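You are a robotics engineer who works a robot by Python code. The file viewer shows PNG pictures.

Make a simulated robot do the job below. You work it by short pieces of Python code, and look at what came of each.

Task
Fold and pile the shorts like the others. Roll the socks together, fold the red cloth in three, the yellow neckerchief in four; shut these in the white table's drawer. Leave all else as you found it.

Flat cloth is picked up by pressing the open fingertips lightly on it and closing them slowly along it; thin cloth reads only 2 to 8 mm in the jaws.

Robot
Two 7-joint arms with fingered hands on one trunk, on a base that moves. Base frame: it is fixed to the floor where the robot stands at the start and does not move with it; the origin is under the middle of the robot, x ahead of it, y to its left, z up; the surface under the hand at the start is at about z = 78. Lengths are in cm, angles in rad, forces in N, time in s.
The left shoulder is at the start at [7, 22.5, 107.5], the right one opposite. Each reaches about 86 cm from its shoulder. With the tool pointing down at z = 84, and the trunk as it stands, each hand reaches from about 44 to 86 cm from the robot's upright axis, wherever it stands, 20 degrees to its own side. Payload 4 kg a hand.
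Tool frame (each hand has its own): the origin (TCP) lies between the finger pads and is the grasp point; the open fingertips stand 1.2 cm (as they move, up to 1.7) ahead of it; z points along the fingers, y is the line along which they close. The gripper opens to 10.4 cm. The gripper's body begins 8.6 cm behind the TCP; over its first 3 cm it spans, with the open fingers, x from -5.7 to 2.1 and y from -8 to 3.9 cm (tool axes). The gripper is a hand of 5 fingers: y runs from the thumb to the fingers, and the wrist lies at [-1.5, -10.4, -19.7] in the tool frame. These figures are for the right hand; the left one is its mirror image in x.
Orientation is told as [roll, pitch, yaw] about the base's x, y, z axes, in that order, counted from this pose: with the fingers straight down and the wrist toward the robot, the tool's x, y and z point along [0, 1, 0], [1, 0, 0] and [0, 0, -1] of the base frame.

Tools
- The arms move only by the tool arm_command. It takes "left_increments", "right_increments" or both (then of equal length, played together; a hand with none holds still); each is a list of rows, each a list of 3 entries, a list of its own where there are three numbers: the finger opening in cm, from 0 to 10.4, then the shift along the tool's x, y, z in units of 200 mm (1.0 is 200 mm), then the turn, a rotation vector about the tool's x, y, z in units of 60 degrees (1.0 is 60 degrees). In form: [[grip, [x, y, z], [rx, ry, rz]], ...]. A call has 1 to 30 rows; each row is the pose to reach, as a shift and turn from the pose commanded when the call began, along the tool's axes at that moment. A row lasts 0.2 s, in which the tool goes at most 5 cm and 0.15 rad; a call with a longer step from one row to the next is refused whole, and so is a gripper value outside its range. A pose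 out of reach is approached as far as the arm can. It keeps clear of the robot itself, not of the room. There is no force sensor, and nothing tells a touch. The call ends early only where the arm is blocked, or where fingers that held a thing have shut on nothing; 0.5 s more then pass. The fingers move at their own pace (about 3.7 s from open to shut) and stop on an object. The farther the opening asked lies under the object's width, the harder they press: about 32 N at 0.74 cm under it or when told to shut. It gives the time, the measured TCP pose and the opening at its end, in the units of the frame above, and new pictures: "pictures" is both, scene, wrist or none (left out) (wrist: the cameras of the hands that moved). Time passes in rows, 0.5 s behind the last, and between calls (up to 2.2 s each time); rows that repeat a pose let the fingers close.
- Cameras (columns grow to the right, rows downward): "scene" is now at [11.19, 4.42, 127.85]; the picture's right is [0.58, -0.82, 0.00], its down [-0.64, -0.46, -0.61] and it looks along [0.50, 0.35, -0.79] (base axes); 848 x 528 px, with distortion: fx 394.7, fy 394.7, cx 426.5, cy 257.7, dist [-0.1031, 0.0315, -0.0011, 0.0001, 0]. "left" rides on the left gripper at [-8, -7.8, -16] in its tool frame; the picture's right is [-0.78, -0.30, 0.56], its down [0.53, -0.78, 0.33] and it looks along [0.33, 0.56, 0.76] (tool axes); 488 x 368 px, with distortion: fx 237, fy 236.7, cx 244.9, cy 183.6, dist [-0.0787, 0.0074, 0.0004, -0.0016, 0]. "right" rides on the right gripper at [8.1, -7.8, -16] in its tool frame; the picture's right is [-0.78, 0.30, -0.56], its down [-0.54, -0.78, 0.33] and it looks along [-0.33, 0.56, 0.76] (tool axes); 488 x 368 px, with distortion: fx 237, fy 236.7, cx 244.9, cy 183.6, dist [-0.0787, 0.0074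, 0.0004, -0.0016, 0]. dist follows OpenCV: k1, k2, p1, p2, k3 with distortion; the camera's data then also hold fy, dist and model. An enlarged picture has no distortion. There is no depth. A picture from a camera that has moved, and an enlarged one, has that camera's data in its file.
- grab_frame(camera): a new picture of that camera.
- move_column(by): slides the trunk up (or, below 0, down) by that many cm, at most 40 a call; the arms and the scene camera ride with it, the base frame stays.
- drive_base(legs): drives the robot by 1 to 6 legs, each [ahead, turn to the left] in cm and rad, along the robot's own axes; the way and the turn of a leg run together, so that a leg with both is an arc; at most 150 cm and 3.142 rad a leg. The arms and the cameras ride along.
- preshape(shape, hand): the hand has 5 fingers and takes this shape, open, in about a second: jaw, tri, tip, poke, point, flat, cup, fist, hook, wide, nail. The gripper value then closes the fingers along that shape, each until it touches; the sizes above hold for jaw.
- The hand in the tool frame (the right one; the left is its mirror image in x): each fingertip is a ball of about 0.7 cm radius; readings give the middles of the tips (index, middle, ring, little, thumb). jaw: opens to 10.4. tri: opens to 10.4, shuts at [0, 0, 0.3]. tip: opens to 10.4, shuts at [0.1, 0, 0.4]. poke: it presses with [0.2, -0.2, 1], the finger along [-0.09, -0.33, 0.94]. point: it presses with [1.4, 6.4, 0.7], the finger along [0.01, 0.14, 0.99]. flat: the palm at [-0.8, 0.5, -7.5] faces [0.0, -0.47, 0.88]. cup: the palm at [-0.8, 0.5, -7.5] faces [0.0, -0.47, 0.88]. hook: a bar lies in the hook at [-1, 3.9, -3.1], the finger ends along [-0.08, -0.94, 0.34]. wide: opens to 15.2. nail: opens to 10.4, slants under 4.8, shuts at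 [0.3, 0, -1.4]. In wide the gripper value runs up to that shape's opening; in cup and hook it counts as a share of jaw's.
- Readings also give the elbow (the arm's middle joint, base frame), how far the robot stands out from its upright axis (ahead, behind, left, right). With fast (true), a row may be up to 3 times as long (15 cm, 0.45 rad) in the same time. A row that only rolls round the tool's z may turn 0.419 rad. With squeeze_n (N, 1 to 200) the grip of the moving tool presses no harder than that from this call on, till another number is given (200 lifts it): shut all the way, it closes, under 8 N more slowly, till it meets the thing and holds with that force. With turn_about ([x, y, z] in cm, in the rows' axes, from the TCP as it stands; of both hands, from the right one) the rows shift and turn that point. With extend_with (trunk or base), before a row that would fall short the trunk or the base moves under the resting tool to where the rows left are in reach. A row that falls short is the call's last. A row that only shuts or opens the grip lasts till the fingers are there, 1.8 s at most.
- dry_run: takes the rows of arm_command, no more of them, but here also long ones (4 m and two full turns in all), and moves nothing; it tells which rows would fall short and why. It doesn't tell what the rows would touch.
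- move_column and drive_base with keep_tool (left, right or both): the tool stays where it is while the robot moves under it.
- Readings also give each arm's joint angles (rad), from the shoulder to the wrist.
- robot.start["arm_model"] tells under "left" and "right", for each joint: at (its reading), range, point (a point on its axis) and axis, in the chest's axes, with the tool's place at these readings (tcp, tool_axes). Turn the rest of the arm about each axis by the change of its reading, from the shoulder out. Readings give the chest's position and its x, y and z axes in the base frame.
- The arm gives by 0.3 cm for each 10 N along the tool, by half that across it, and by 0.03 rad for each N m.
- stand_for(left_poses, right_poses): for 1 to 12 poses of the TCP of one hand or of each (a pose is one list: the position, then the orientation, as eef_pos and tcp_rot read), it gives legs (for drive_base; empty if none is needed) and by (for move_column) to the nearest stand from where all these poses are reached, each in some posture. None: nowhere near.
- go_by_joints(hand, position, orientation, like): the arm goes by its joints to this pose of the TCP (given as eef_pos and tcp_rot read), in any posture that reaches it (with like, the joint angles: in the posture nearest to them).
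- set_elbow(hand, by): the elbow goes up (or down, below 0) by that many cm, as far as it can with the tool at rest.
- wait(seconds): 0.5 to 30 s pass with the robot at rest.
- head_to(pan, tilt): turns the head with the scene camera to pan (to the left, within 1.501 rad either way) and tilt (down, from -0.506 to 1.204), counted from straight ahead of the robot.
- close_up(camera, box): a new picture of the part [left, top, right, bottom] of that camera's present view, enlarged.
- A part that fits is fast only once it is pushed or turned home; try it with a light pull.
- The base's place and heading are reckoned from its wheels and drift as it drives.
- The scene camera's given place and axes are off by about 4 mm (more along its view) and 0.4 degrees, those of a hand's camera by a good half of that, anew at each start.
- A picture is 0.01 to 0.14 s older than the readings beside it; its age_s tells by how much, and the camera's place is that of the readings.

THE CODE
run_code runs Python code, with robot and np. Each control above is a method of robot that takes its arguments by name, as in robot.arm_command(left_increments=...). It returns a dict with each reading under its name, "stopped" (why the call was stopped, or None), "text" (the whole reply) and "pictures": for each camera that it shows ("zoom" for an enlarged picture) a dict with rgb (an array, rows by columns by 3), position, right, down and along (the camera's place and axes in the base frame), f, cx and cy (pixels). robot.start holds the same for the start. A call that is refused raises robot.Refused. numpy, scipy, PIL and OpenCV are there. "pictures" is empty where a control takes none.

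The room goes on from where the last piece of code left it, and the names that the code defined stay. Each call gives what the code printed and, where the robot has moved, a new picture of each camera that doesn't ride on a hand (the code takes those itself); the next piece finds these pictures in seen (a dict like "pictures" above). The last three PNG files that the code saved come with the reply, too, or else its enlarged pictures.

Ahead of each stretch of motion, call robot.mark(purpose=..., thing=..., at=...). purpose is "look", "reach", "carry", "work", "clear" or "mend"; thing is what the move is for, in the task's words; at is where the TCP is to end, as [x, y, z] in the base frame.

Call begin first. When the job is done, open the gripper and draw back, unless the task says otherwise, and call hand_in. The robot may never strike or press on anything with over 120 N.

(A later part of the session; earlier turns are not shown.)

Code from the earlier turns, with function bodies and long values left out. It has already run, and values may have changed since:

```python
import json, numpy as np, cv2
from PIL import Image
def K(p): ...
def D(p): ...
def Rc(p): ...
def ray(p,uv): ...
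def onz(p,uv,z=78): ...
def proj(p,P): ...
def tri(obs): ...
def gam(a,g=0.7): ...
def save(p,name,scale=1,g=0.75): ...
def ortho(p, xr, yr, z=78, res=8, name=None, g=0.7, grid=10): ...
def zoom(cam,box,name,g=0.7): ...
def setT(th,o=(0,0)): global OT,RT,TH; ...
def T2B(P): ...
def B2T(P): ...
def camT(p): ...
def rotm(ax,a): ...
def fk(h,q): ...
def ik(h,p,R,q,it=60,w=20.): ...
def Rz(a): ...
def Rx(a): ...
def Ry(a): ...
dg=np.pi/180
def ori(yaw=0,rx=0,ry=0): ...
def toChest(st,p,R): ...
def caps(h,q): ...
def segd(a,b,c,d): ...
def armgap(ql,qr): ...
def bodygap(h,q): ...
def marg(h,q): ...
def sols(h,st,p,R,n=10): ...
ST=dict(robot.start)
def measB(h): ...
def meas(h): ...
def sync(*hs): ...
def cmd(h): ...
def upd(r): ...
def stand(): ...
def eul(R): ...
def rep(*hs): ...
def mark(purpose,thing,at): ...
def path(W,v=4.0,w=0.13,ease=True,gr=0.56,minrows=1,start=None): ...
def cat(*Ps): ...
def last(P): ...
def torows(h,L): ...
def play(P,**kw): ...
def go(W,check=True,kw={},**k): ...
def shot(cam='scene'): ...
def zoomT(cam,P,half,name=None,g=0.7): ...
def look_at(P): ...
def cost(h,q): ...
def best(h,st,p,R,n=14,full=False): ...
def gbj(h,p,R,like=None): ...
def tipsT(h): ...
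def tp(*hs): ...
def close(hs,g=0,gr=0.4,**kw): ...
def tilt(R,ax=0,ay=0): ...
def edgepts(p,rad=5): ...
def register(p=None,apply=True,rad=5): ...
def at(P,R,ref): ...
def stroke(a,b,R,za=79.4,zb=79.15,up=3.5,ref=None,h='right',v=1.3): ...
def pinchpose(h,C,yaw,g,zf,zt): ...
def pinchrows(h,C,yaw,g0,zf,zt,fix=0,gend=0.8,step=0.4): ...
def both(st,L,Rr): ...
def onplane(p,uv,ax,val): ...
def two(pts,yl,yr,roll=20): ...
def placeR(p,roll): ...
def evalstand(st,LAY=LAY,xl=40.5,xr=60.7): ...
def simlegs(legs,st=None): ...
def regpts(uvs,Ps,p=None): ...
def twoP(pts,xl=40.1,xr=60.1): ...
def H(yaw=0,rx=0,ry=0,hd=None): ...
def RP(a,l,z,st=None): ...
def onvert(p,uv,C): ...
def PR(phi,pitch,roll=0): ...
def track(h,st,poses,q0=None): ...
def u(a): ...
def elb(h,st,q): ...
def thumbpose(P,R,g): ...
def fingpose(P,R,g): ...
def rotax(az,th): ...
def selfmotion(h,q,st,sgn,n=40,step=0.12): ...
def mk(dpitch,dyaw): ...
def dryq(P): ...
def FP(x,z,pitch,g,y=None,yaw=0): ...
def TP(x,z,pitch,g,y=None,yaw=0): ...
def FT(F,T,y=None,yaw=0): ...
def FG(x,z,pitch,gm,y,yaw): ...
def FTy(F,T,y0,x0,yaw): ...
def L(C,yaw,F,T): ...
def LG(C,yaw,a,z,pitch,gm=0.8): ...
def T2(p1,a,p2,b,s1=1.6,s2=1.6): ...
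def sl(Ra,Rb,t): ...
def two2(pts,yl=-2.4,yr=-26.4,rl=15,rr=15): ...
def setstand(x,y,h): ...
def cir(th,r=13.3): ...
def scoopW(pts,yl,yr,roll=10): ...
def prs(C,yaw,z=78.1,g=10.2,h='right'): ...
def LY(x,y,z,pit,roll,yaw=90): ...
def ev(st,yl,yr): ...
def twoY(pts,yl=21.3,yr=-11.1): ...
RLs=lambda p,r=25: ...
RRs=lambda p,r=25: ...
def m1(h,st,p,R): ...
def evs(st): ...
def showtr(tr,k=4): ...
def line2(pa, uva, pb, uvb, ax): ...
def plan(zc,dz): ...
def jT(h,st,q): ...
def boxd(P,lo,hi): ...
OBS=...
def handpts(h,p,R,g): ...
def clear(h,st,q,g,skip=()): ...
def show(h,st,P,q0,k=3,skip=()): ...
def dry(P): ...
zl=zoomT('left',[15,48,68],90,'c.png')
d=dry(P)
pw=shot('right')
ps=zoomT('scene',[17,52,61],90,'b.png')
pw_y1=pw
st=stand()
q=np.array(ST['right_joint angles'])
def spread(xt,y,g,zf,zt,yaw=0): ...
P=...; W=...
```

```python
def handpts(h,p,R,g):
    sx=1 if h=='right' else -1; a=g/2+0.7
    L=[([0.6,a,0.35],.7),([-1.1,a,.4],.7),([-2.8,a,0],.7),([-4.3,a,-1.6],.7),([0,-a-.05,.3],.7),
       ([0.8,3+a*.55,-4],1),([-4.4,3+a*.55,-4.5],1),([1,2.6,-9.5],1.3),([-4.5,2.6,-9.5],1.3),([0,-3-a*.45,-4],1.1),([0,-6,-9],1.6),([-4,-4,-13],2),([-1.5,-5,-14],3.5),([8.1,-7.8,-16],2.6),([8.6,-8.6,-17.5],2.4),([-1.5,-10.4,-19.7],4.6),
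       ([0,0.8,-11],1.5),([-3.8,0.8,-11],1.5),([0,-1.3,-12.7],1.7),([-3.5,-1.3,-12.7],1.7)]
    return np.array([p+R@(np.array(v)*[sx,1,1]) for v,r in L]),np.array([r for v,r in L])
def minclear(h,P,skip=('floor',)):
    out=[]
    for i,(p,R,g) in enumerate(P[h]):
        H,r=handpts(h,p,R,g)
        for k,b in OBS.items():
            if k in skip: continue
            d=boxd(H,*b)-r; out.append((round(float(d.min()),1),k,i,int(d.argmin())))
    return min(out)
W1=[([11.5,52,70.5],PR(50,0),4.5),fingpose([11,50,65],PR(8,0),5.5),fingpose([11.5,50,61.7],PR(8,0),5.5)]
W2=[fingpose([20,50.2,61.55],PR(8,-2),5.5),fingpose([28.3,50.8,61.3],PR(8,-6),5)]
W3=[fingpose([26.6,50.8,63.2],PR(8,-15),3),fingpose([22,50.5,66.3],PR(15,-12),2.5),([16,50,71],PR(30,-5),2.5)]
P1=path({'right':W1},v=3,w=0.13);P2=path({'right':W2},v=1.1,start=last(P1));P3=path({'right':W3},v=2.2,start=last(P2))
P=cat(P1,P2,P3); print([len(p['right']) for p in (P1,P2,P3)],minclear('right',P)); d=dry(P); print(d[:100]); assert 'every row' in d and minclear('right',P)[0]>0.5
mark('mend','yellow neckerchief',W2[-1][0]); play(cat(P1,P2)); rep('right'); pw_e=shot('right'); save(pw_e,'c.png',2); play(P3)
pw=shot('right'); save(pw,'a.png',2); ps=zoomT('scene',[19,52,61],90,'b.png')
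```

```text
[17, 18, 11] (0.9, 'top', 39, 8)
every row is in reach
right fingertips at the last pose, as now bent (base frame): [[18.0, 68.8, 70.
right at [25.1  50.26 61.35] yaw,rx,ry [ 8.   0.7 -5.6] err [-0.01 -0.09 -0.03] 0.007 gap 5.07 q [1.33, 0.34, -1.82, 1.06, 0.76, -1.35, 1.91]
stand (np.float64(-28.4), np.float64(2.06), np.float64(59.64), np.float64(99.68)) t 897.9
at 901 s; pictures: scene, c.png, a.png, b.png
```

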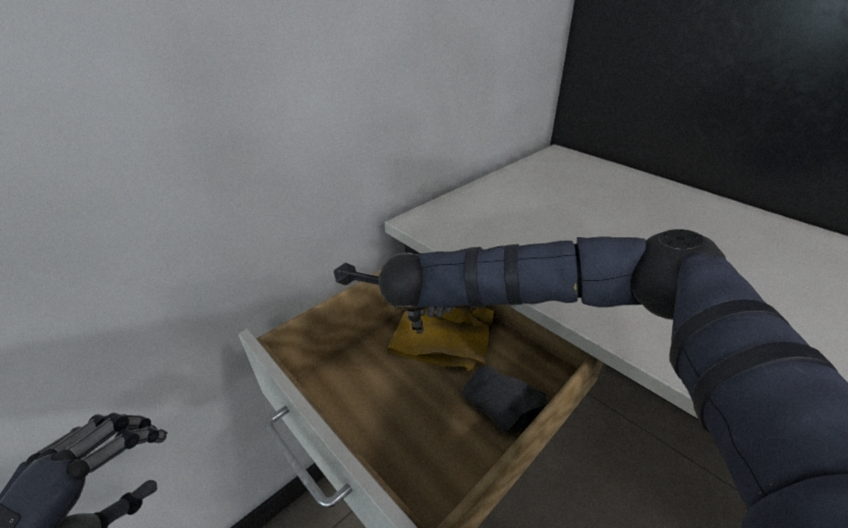

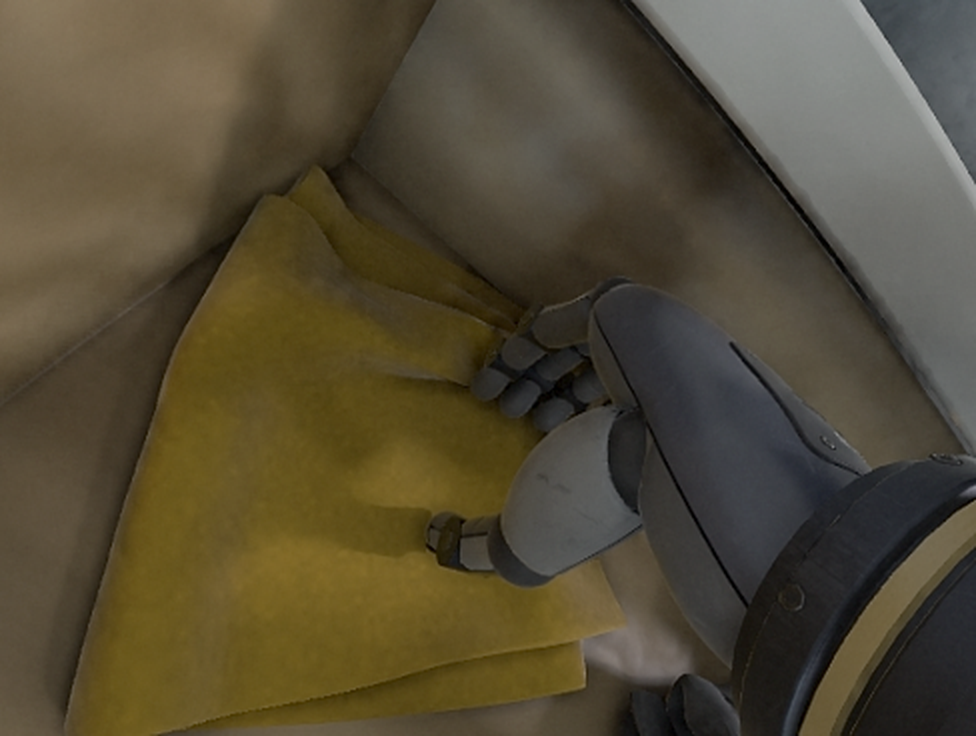

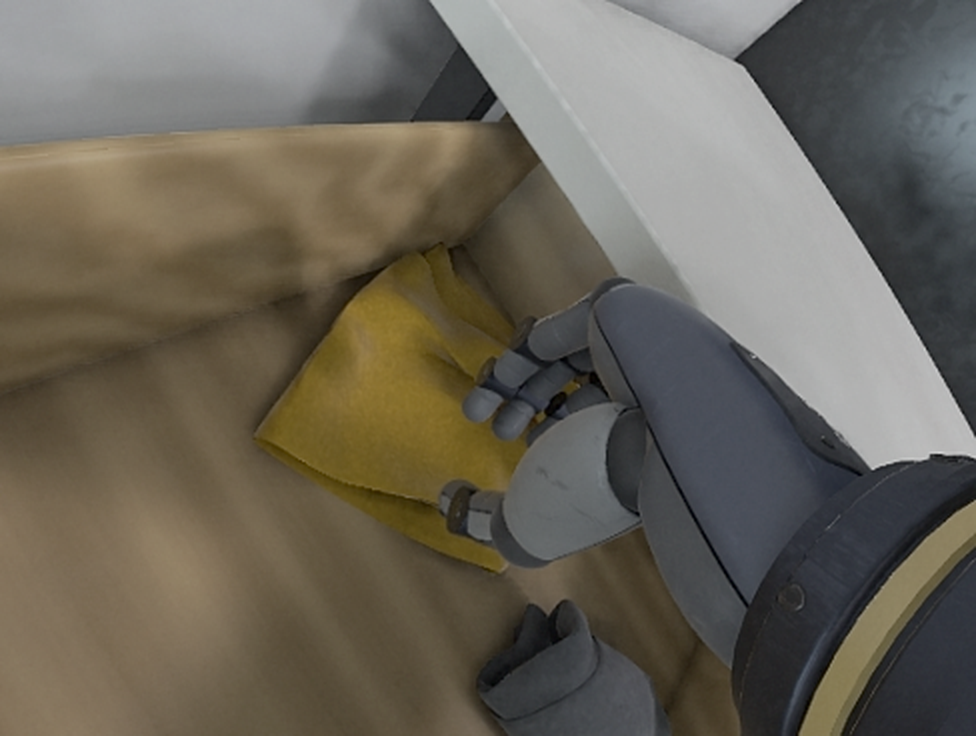

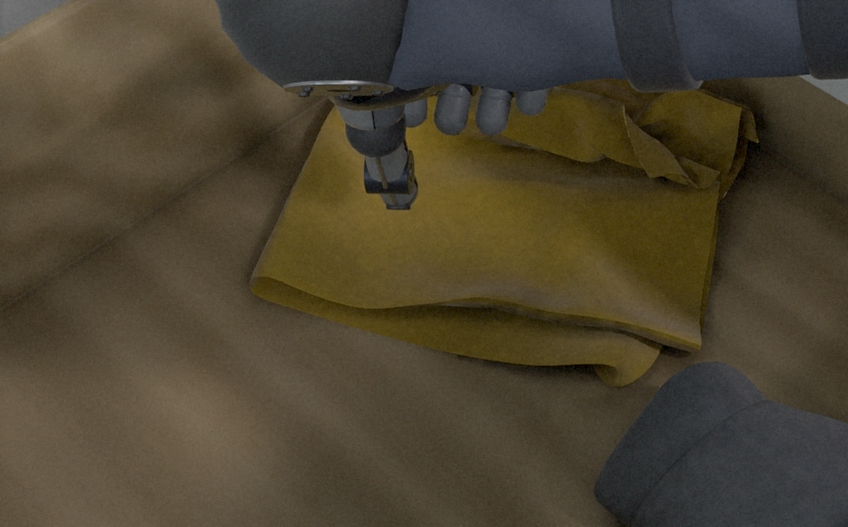

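```python
z2=zoomT('right',[25,54,61],100,'a.png',g=0.55)
z3=zoomT('scene',[28,50,61],50,'b.png',g=0.55)
a=ortho(ps,(5,40),(36,66),60.5,18,grid=5,g=0.55); b=ortho(pw_e,(5,40),(36,66),60.5,18,grid=5)
Image.fromarray(np.hstack([a,b])).save('c.png')
```

```text
at 901 s; pictures: a.png, b.png, c.png
```

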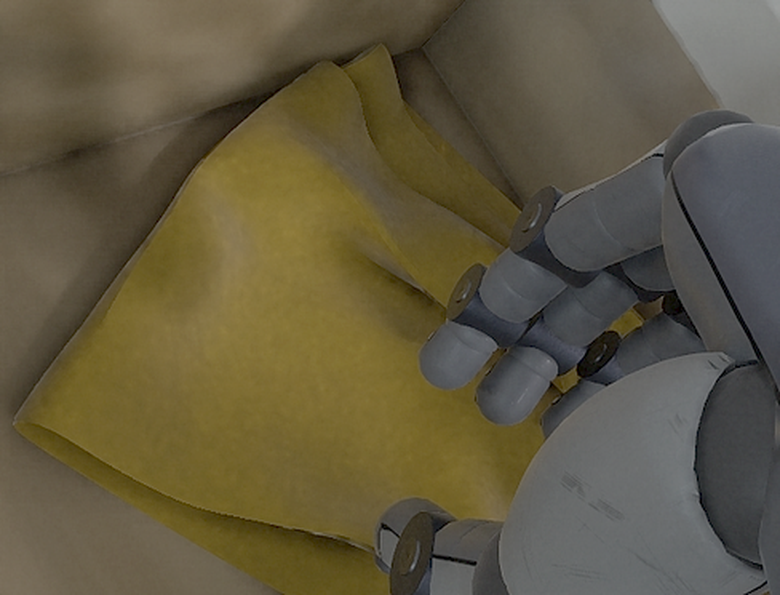

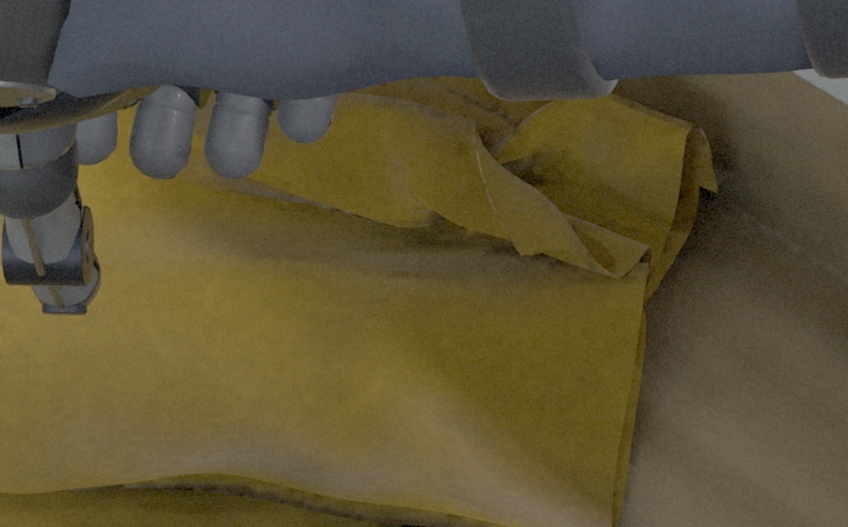

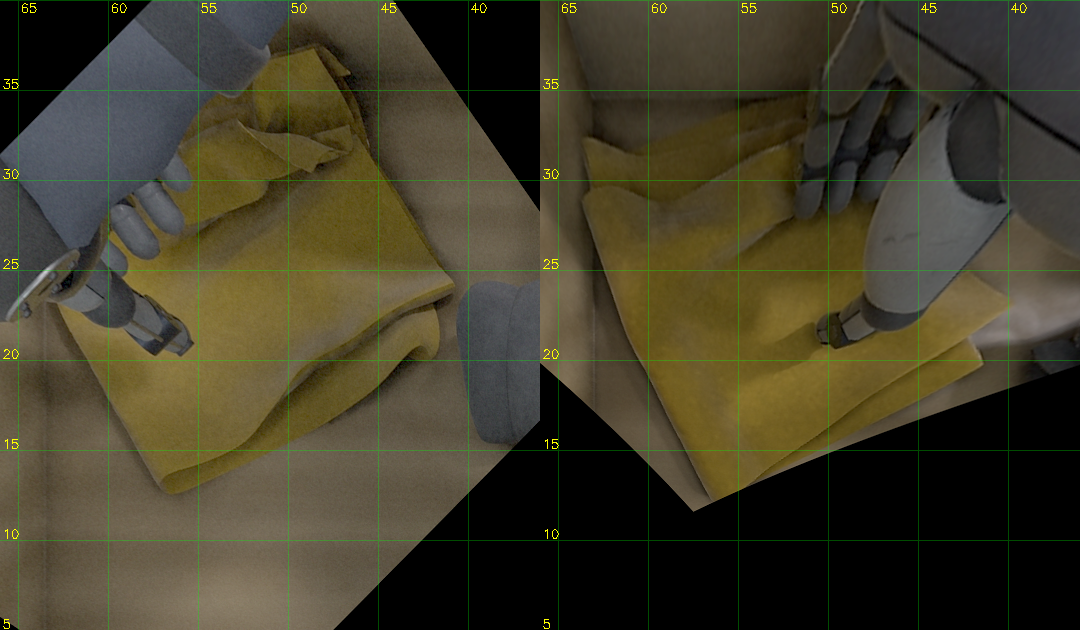

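```python
print('floor corner',T2(pw_e,(352,158),z2,(423,48),2,1.6), 'with left cam', T2(pw_e,(352,158),zl,(228,355),2,1.6))
print('C',T2(ps,(251,289),pw,(256,434),1,2),T2(pw_e,(66,730),pw,(256,434),2,2))
print('fold end',T2(pw_e,(317,166),z2,(383,44),2,1.6),T2(pw_e,(266,195),z2,(328,62),2,1.6))
print('tail low',T2(ps,(625,386),pw,(503,572),1,2), 'tail up',T2(ps,(700,349),pw_e,(624,626),1,2))
for zf in (59.5,60,60.5): print(zf,[onz(pw_e,np.array(u_)/2,zf).round(2) for u_ in [(0,405),(215,250),(352,158)]],[onz(pw,np.array(u_)/2,zf).round(2) for u_ in [(10,392),(300,295)]],onz(ps,(5,305),zf).round(2),onz(pw_y1,np.array((200,250))/2,zf).round(2))
```

```text
floor corner (array([34.85, 63.08, 60.34]), [0.11, 0.11]) with left cam (array([31.6 , 62.07, 62.83]), [0.0, 0.0])
C (array([12.33, 56.45, 60.89]), [0.11, 0.11]) (array([12.26, 56.46, 60.81]), [0.04, 0.04])
fold end (array([22.25, 59.72, 69.7 ]), [0.09, 0.09]) (array([24.85, 61.71, 65.03]), [0.01, 0.01])
tail low (array([20.29, 41.63, 60.67]), [0.01, 0.01]) tail up (array([23.09, 40.31, 61.26]), [0.44, 0.44])
59.5 [array([17.31, 63.35, 59.5 ]), array([25.88, 63.31, 59.5 ]), array([35.74, 63.31, 59.5 ])] [array([ 4.36, 63.45, 59.5 ]), array([19.53, 63.47, 59.5 ])] [ 4.8 64.4 59.5] [-1.2  63.75 59.5 ]
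60 [array([17.23, 63.16, 60.  ]), array([25.55, 63.12, 60.  ]), array([35.11, 63.12, 60.  ])] [array([ 4.36, 63.24, 60.  ]), array([19.24, 63.26, 60.  ])] [ 4.61 63.99 60.  ] [-1.06 63.48 60.  ]
60.5 [array([17.15, 62.97, 60.5 ]), array([25.22, 62.93, 60.5 ]), array([34.49, 62.93, 60.5 ])] [array([ 4.35, 63.04, 60.5 ]), array([18.94, 63.05, 60.5 ])] [ 4.42 63.58 60.5 ] [-0.91 63.21 60.5 ]
at 901 s; pictures: none, as the robot has not moved
```

```python
OBS['floor']=([-9,24,58.8],[36,64.5,60.15]); OBS['wL']=([-9,63.3,58.8],[36,66,73]); OBS['back']=([34.8,24,58.8],[36,64.5,73])
g=5.7
A0=np.array([22.4,52.1]); A1=np.array([11.6,52.3])
W1=[prs([18.5,51],28,65.5,g),prs(A0+[-0.6,-0.3],28,62.2,g),prs(A0,28,60.05,g)]
W2=[prs((A0+A1)/2+[0,-0.6],13,60.05,g),prs(A1,-2,60.05,g)]
W3=[prs(A1,-2,64,g),([12,52,72],PR(45,0),4.5)]
P1=path({'right':W1},v=2);P2=path({'right':W2},v=1.1,w=0.05,start=last(P1));P3=path({'right':W3},v=3,start=last(P2))
P=cat(P1,P2,P3); print([len(p['right']) for p in (P1,P2,P3)],minclear('right',P)); d=dry(P); print(d[:100]); assert 'every row' in d and minclear('right',P)[0]>0.5
mark('mend','yellow neckerchief',W2[-1][0]); play(cat(P1,P2)); rep('right'); play(P3)
pw=shot('right'); save(pw,'a.png',2); ps=zoomT('scene',[17,52,61],90,'b.png',g=0.55); z2=zoomT('right',[17,51,61],110,'c.png',g=0.55)
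```

```text
[12, 13, 13] (0.1, 'top', 8, 8)
every row is in reach
right fingertips at the last pose, as now bent (base frame): [[12.9, 69.7, 71.
Traceback (most recent call last):
  File "code308", line 8, in <module>
    P=cat(P1,P2,P3); print([len(p['right']) for p in (P1,P2,P3)],minclear('right',P)); d=dry(P); print(d[:100]); assert 'every row' in d and minclear('right',P)[0]>0.5
                                                                                                                        ^^^^^^^^^^^^^^^^^^^^^^^^^^^^^^^^^^^^^^^^^^^^^^^
AssertionError
at 901 s; pictures: scene
```

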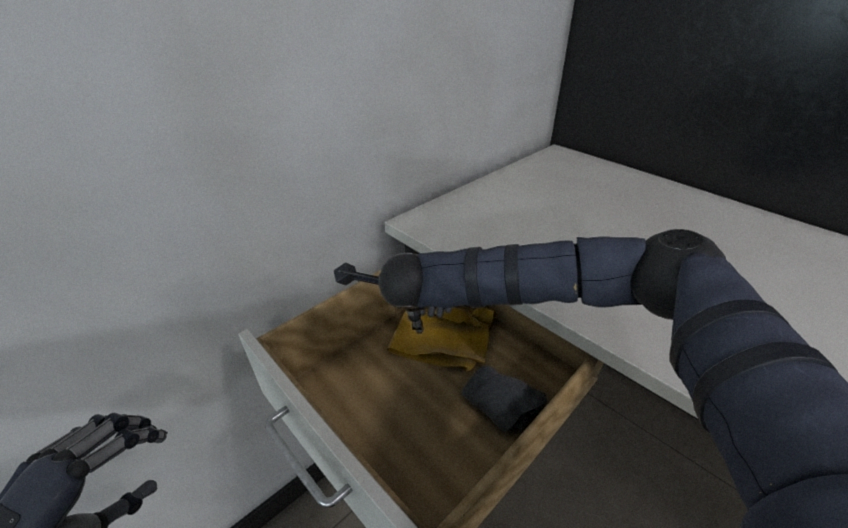

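```python
g=5.7
A0=np.array([21.6,51.8]); A1=np.array([10.9,52.3])
W1=[prs([17.5,50.8],26,65.5,g),prs(A0+[-1.2,-0.4],26,62.0,g),prs(A0,26,60.05,g)]
W2=[prs((A0+A1)/2+[0,-0.6],11,60.05,g),prs(A1,-4,60.05,g)]
W3=[prs(A1,-4,64,g),([12,52,72],PR(45,0),4.5)]
P1=path({'right':W1},v=2);P2=path({'right':W2},v=1.1,w=0.05,start=last(P1));P3=path({'right':W3},v=3,start=last(P2))
P=cat(P1,P2,P3); print([len(p['right']) for p in (P1,P2,P3)],minclear('right',P)); d=dry(P); print(d[:100]); assert 'every row' in d and minclear('right',P)[0]>0.5
mark('mend','yellow neckerchief',W2[-1][0]); play(cat(P1,P2)); rep('right'); play(P3)
pw=shot('right'); save(pw,'a.png',2); ps=zoomT('scene',[17,52,61],90,'b.png',g=0.55); z2=zoomT('right',[17,51,61],110,'c.png',g=0.55)
```

```text
[12, 13, 14] (1.5, 'top', 8, 8)
every row is in reach
right fingertips at the last pose, as now bent (base frame): [[12.9, 69.7, 71.
right at [10.94 52.21 61.01] yaw,rx,ry [-4.  -0.2 -0.6] err [ 0.04 -0.09 -0.07] 0.003 gap 5.73 q [1.29, 0.07, -1.74, 0.99, 0.87, -1.61, 2.15]
stand (np.float64(-28.38), np.float64(2.07), np.float64(59.64), np.float64(99.65)) t 906.0
at 909 s; pictures: scene, a.png, b.png, c.png
```

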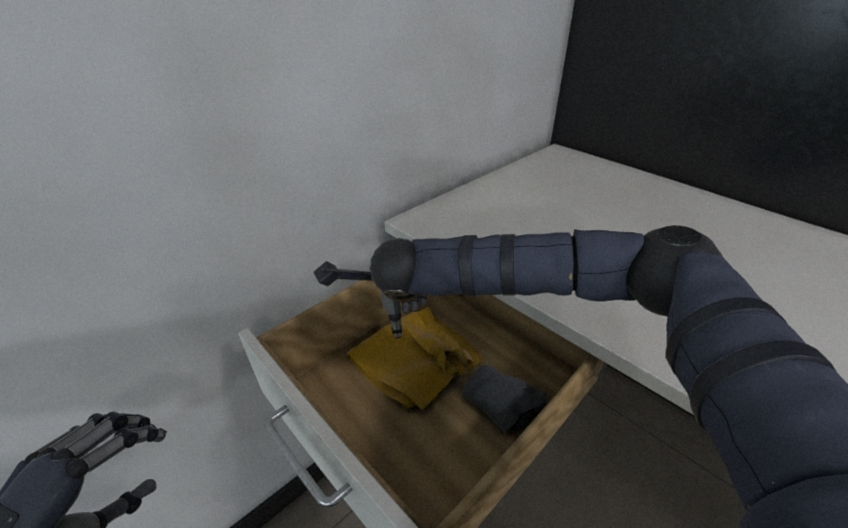

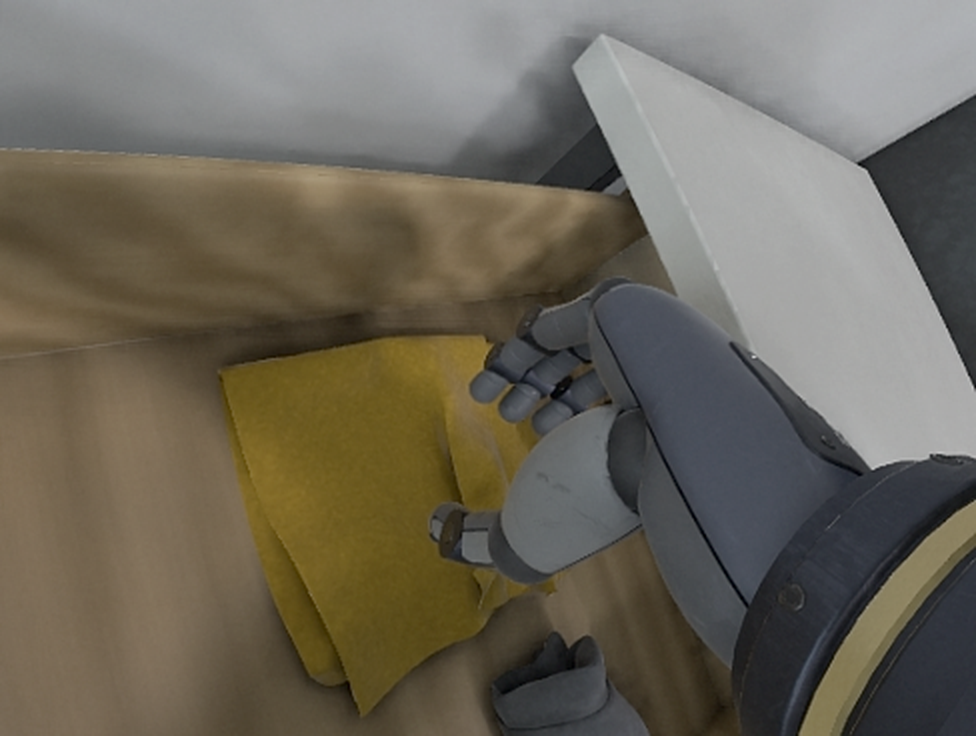

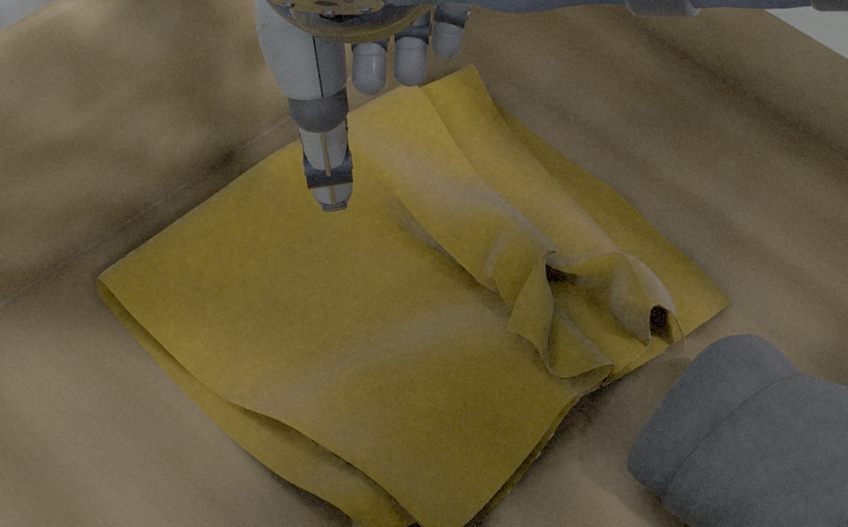

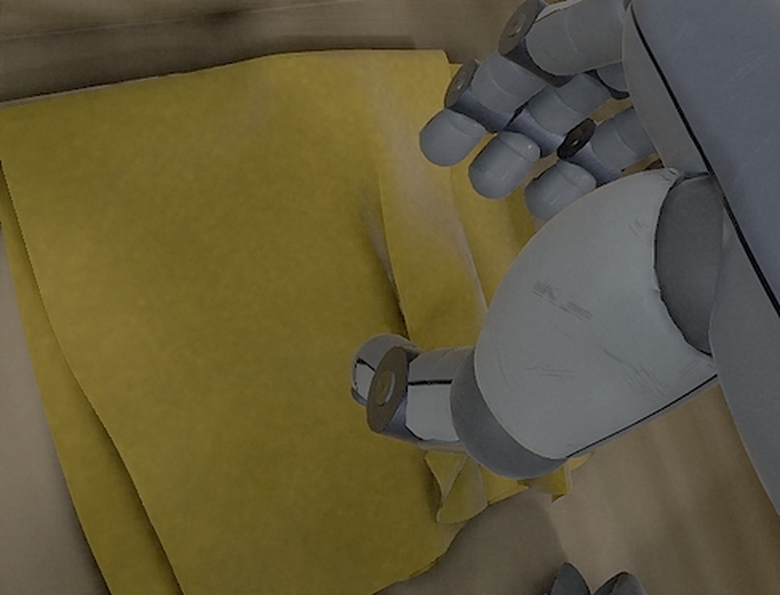

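```python
z3=zoomT('scene',[19,46,62],36,'a.png',g=0.5)
z4=zoomT('right',[18,45,62],42,'b.png',g=0.5)
pf=zoomT('scene',[15,50,61],110,None)
ortho(pf,(0,30),(36,66),61,24,'c.png',grid=5,g=0.5);
```

```text
at 909 s; pictures: a.png, b.png, c.png
```

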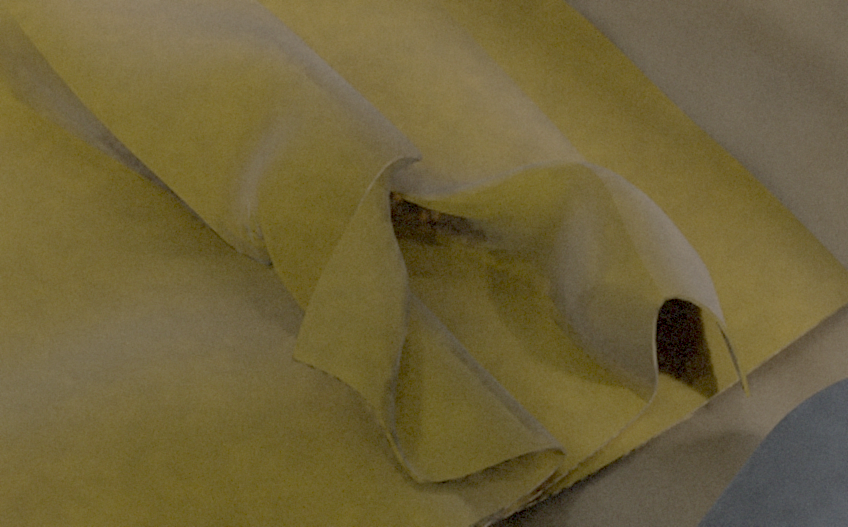

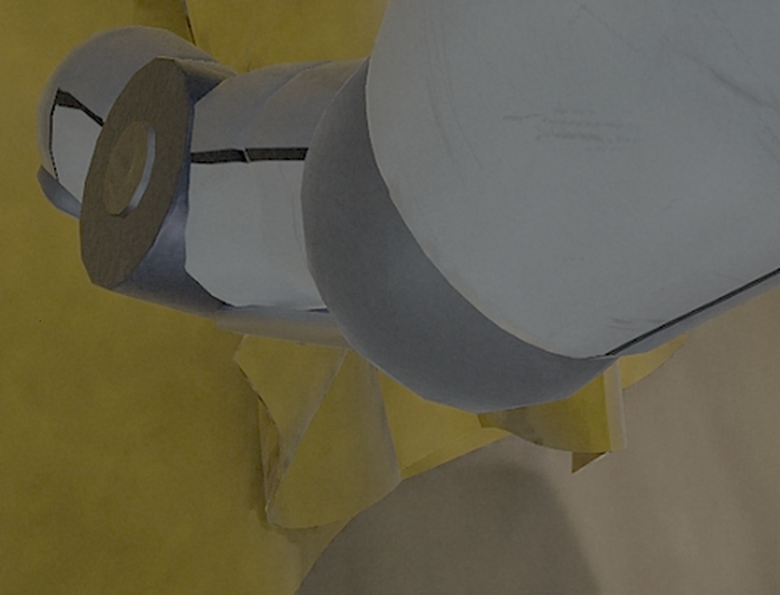

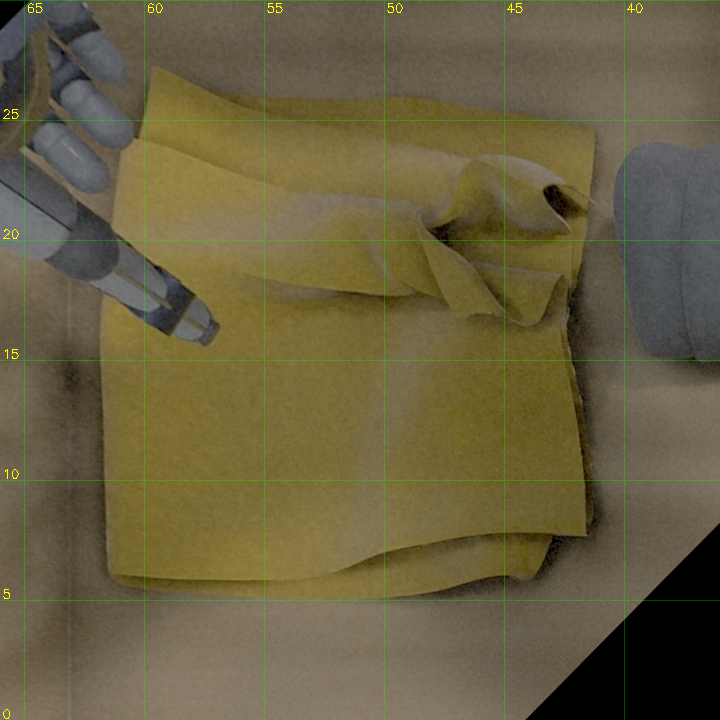

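```python
for nm,a,b in [('corner',(295,360),(234,358)),('hemfold',(425,483),(270,525)),('root',(565,452),(402,478)),('c3',(746,392),(573,473)),('ridge3',(685,298),(605,453)),('c2',(848,285),(686,338)),('mid',(408,292),(347,350))]: print(nm,T2(z3,a,z4,b,1,1.6))
for zz in (62,63,64): print(zz,onz(z3,(405,158),zz).round(1),onz(z3,(270,265),zz).round(1))
z5=zoomT('scene',[7,43,61],30,'a.png',g=0.5)
```

```text
corner (array([15.11, 45.61, 63.11]), [0.32, 0.32])
hemfold (array([15.6 , 43.2 , 61.79]), [0.34, 0.34])
root (array([18.26, 42.47, 60.89]), [0.29, 0.29])
c3 (array([21.22, 41.14, 60.86]), [0.35, 0.35])
ridge3 (array([20.38, 41.99, 63.04]), [0.46, 0.46])
c2 (array([24.64, 41.63, 60.28]), [0.31, 0.31])
mid (array([16.88, 45.03, 63.39]), [0.6, 0.6])
62 [20.6 48.  62. ] [17.3 48.  62. ]
63 [19.9 47.4 63. ] [16.6 47.4 63. ]
64 [19.2 46.8 64. ] [16.  46.8 64. ]
at 909 s; pictures: a.png
```

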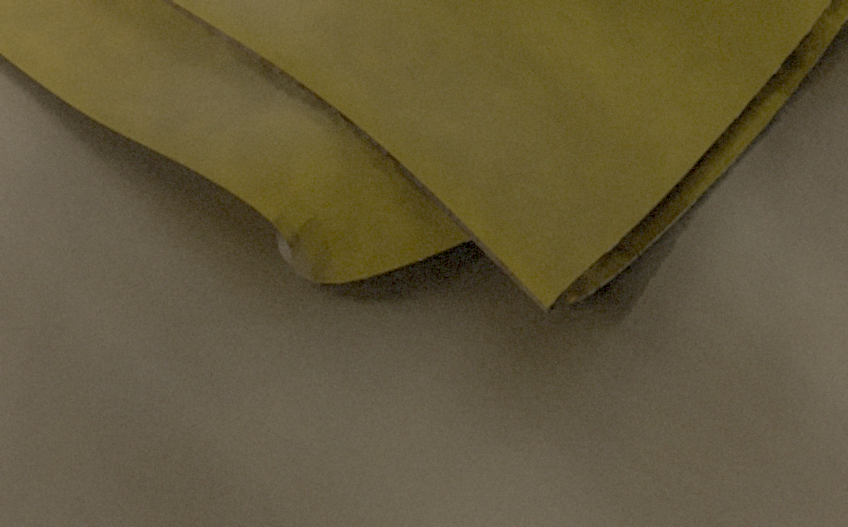

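```python
C=np.array([16.2,44.9]); g=3.6
P1=path({'right':[prs(C+[-0.5,1],14,66.5,g),prs(C,10,61.5,g)]},v=2.2)
print(minclear('right',P1)); d=dry(P1); assert 'every row' in d
mark('mend','yellow neckerchief',[23,43.6,62.4]); play(P1)
z1=zoomT('right',[16.2,44.9,62.5],60,'a.png',g=0.55)
close(['right']); rep('right')
z2=zoomT('right',[16.2,44.9,62.5],60,'b.png',g=0.55); ps=zoomT('scene',[18,46,62],50,'c.png',g=0.5)
```

```text
(4.6, 'top', 3, 6)
right at [16.2  44.78 62.45] yaw,rx,ry [10.2 -0.1 -0.8] err [-0.   -0.12 -0.08] 0.006 gap 0.08 q [1.35, 0.45, -1.79, 1.51, 0.78, -1.55, 2.08]
stand (np.float64(-28.36), np.float64(2.08), np.float64(59.64), np.float64(99.58)) t 914.4
at 914 s; pictures: scene, a.png, b.png, c.png
```

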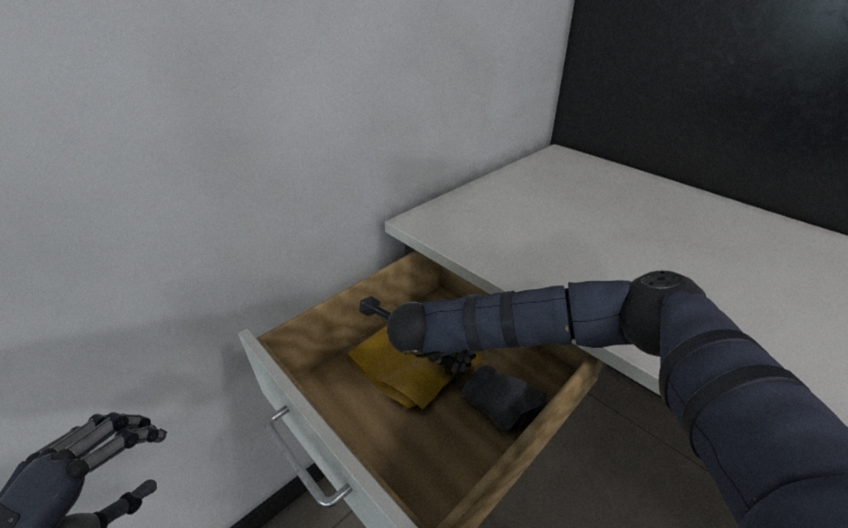

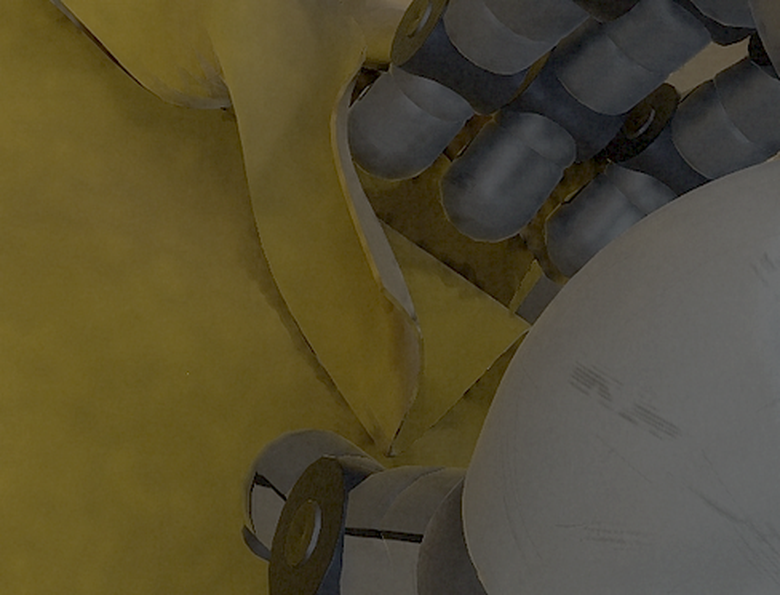

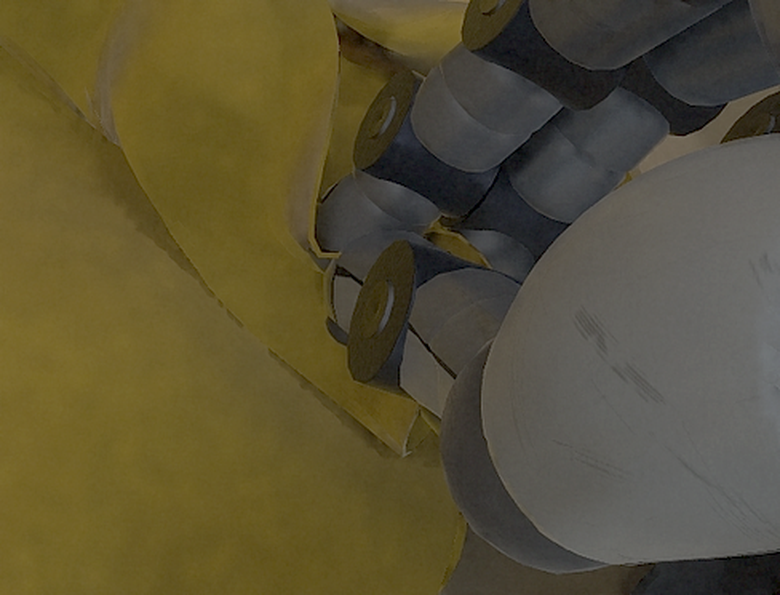

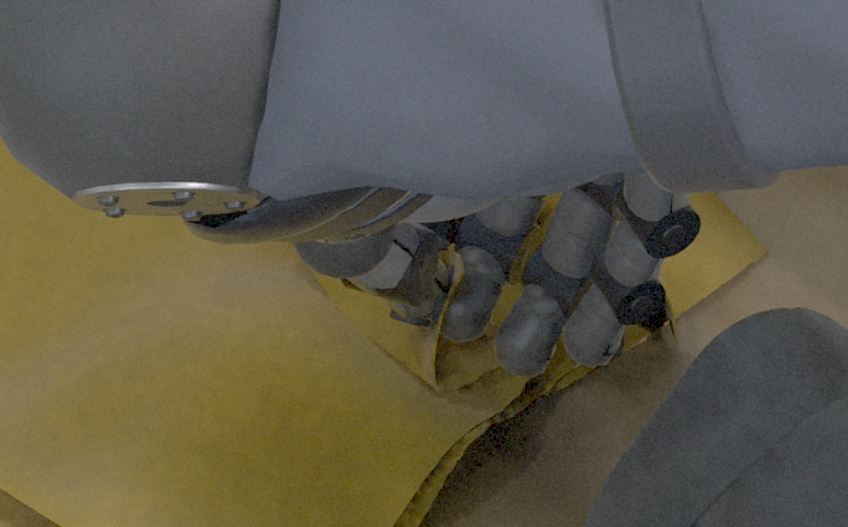

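```python
W=[([20,44.4,63.6],PR(8,-8),0),([24.0,43.6,62.3],PR(5,-14),0)]
P=path({'right':W},v=1.2,w=0.06); print(minclear('right',P)); assert 'every row' in dry(P) and minclear('right',P)[0]>0.5
play(P); rep('right')
pw=shot('right'); save(pw,'a.png',2); z2=zoomT('right',[23,45,62],80,'b.png',g=0.55); ps=zoomT('scene',[17,49,61],90,'c.png',g=0.5)
```

```text
(1.9, 'top', 6, 8)
right at [24.04 43.51 62.23] yaw,rx,ry [  4.9   0.8 -13.8] err [ 0.04 -0.09 -0.07] 0.008 gap 0.12 q [1.34, 0.48, -1.88, 1.43, 0.62, -1.59, 2.15]
stand (np.float64(-28.36), np.float64(2.08), np.float64(59.64), np.float64(99.68)) t 916.5
at 917 s; pictures: scene, a.png, b.png, c.png
```

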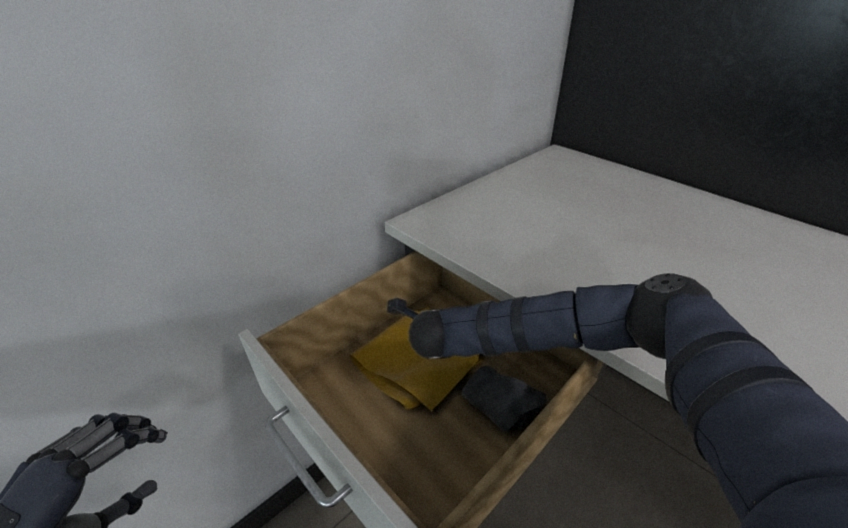

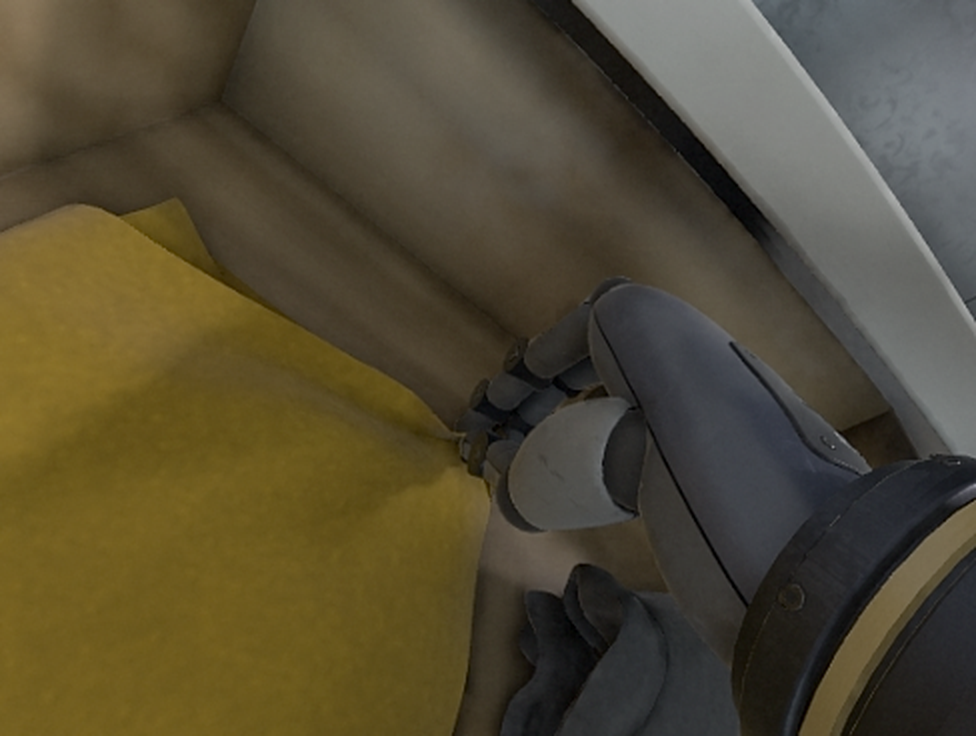

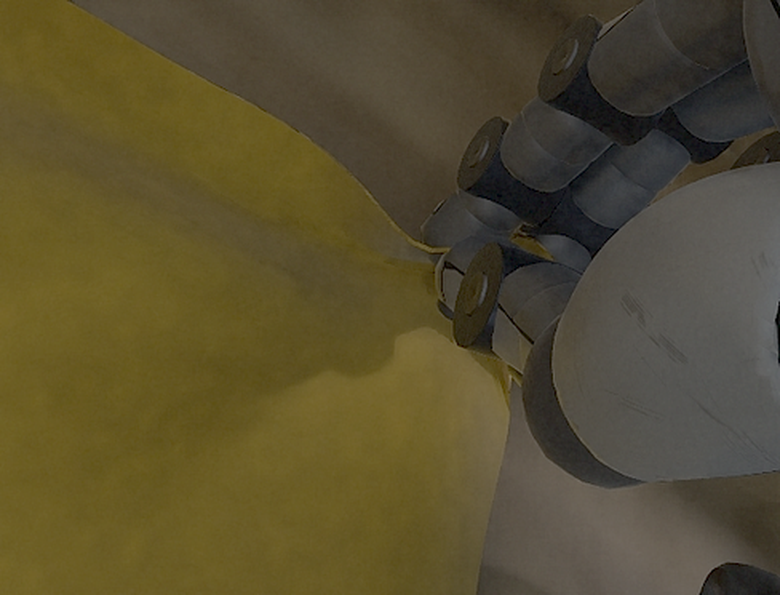

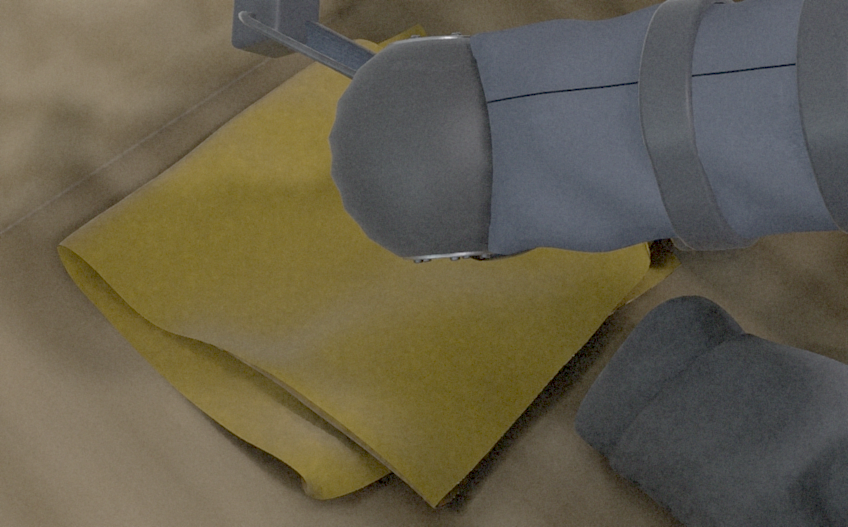

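```python
W=[([24.3,43.6,62.4],PR(5,-14),2.2),([22.5,44.5,65.3],PR(8,-16),3.0),([16,49,70],PR(25,-6),5)]
P=path({'right':W},v=2,w=0.08,gr=0.5); print(minclear('right',P)); assert 'every row' in dry(P) and minclear('right',P)[0]>0.5
mark('clear','yellow neckerchief',W[-1][0]); play(P); rep('right')
pw=shot('right'); save(pw,'a.png',2); ps=zoomT('scene',[16,50,61],100,'b.png',g=0.5); ortho(ps,(0,30),(36,66),61,24,'c.png',grid=5,g=0.5);
```

```text
(1.4, 'top', 5, 8)
right at [16.07 48.98 69.9 ] yaw,rx,ry [24.9  2.4 -5.7] err [ 0.07 -0.02 -0.1 ] 0.006 gap 4.84 q [1.49, 0.44, -1.8, 1.56, 0.75, -1.49, 1.87]
stand (np.float64(-28.36), np.float64(2.08), np.float64(59.64), np.float64(99.7)) t 920.4
at 920 s; pictures: scene, a.png, b.png, c.png
```

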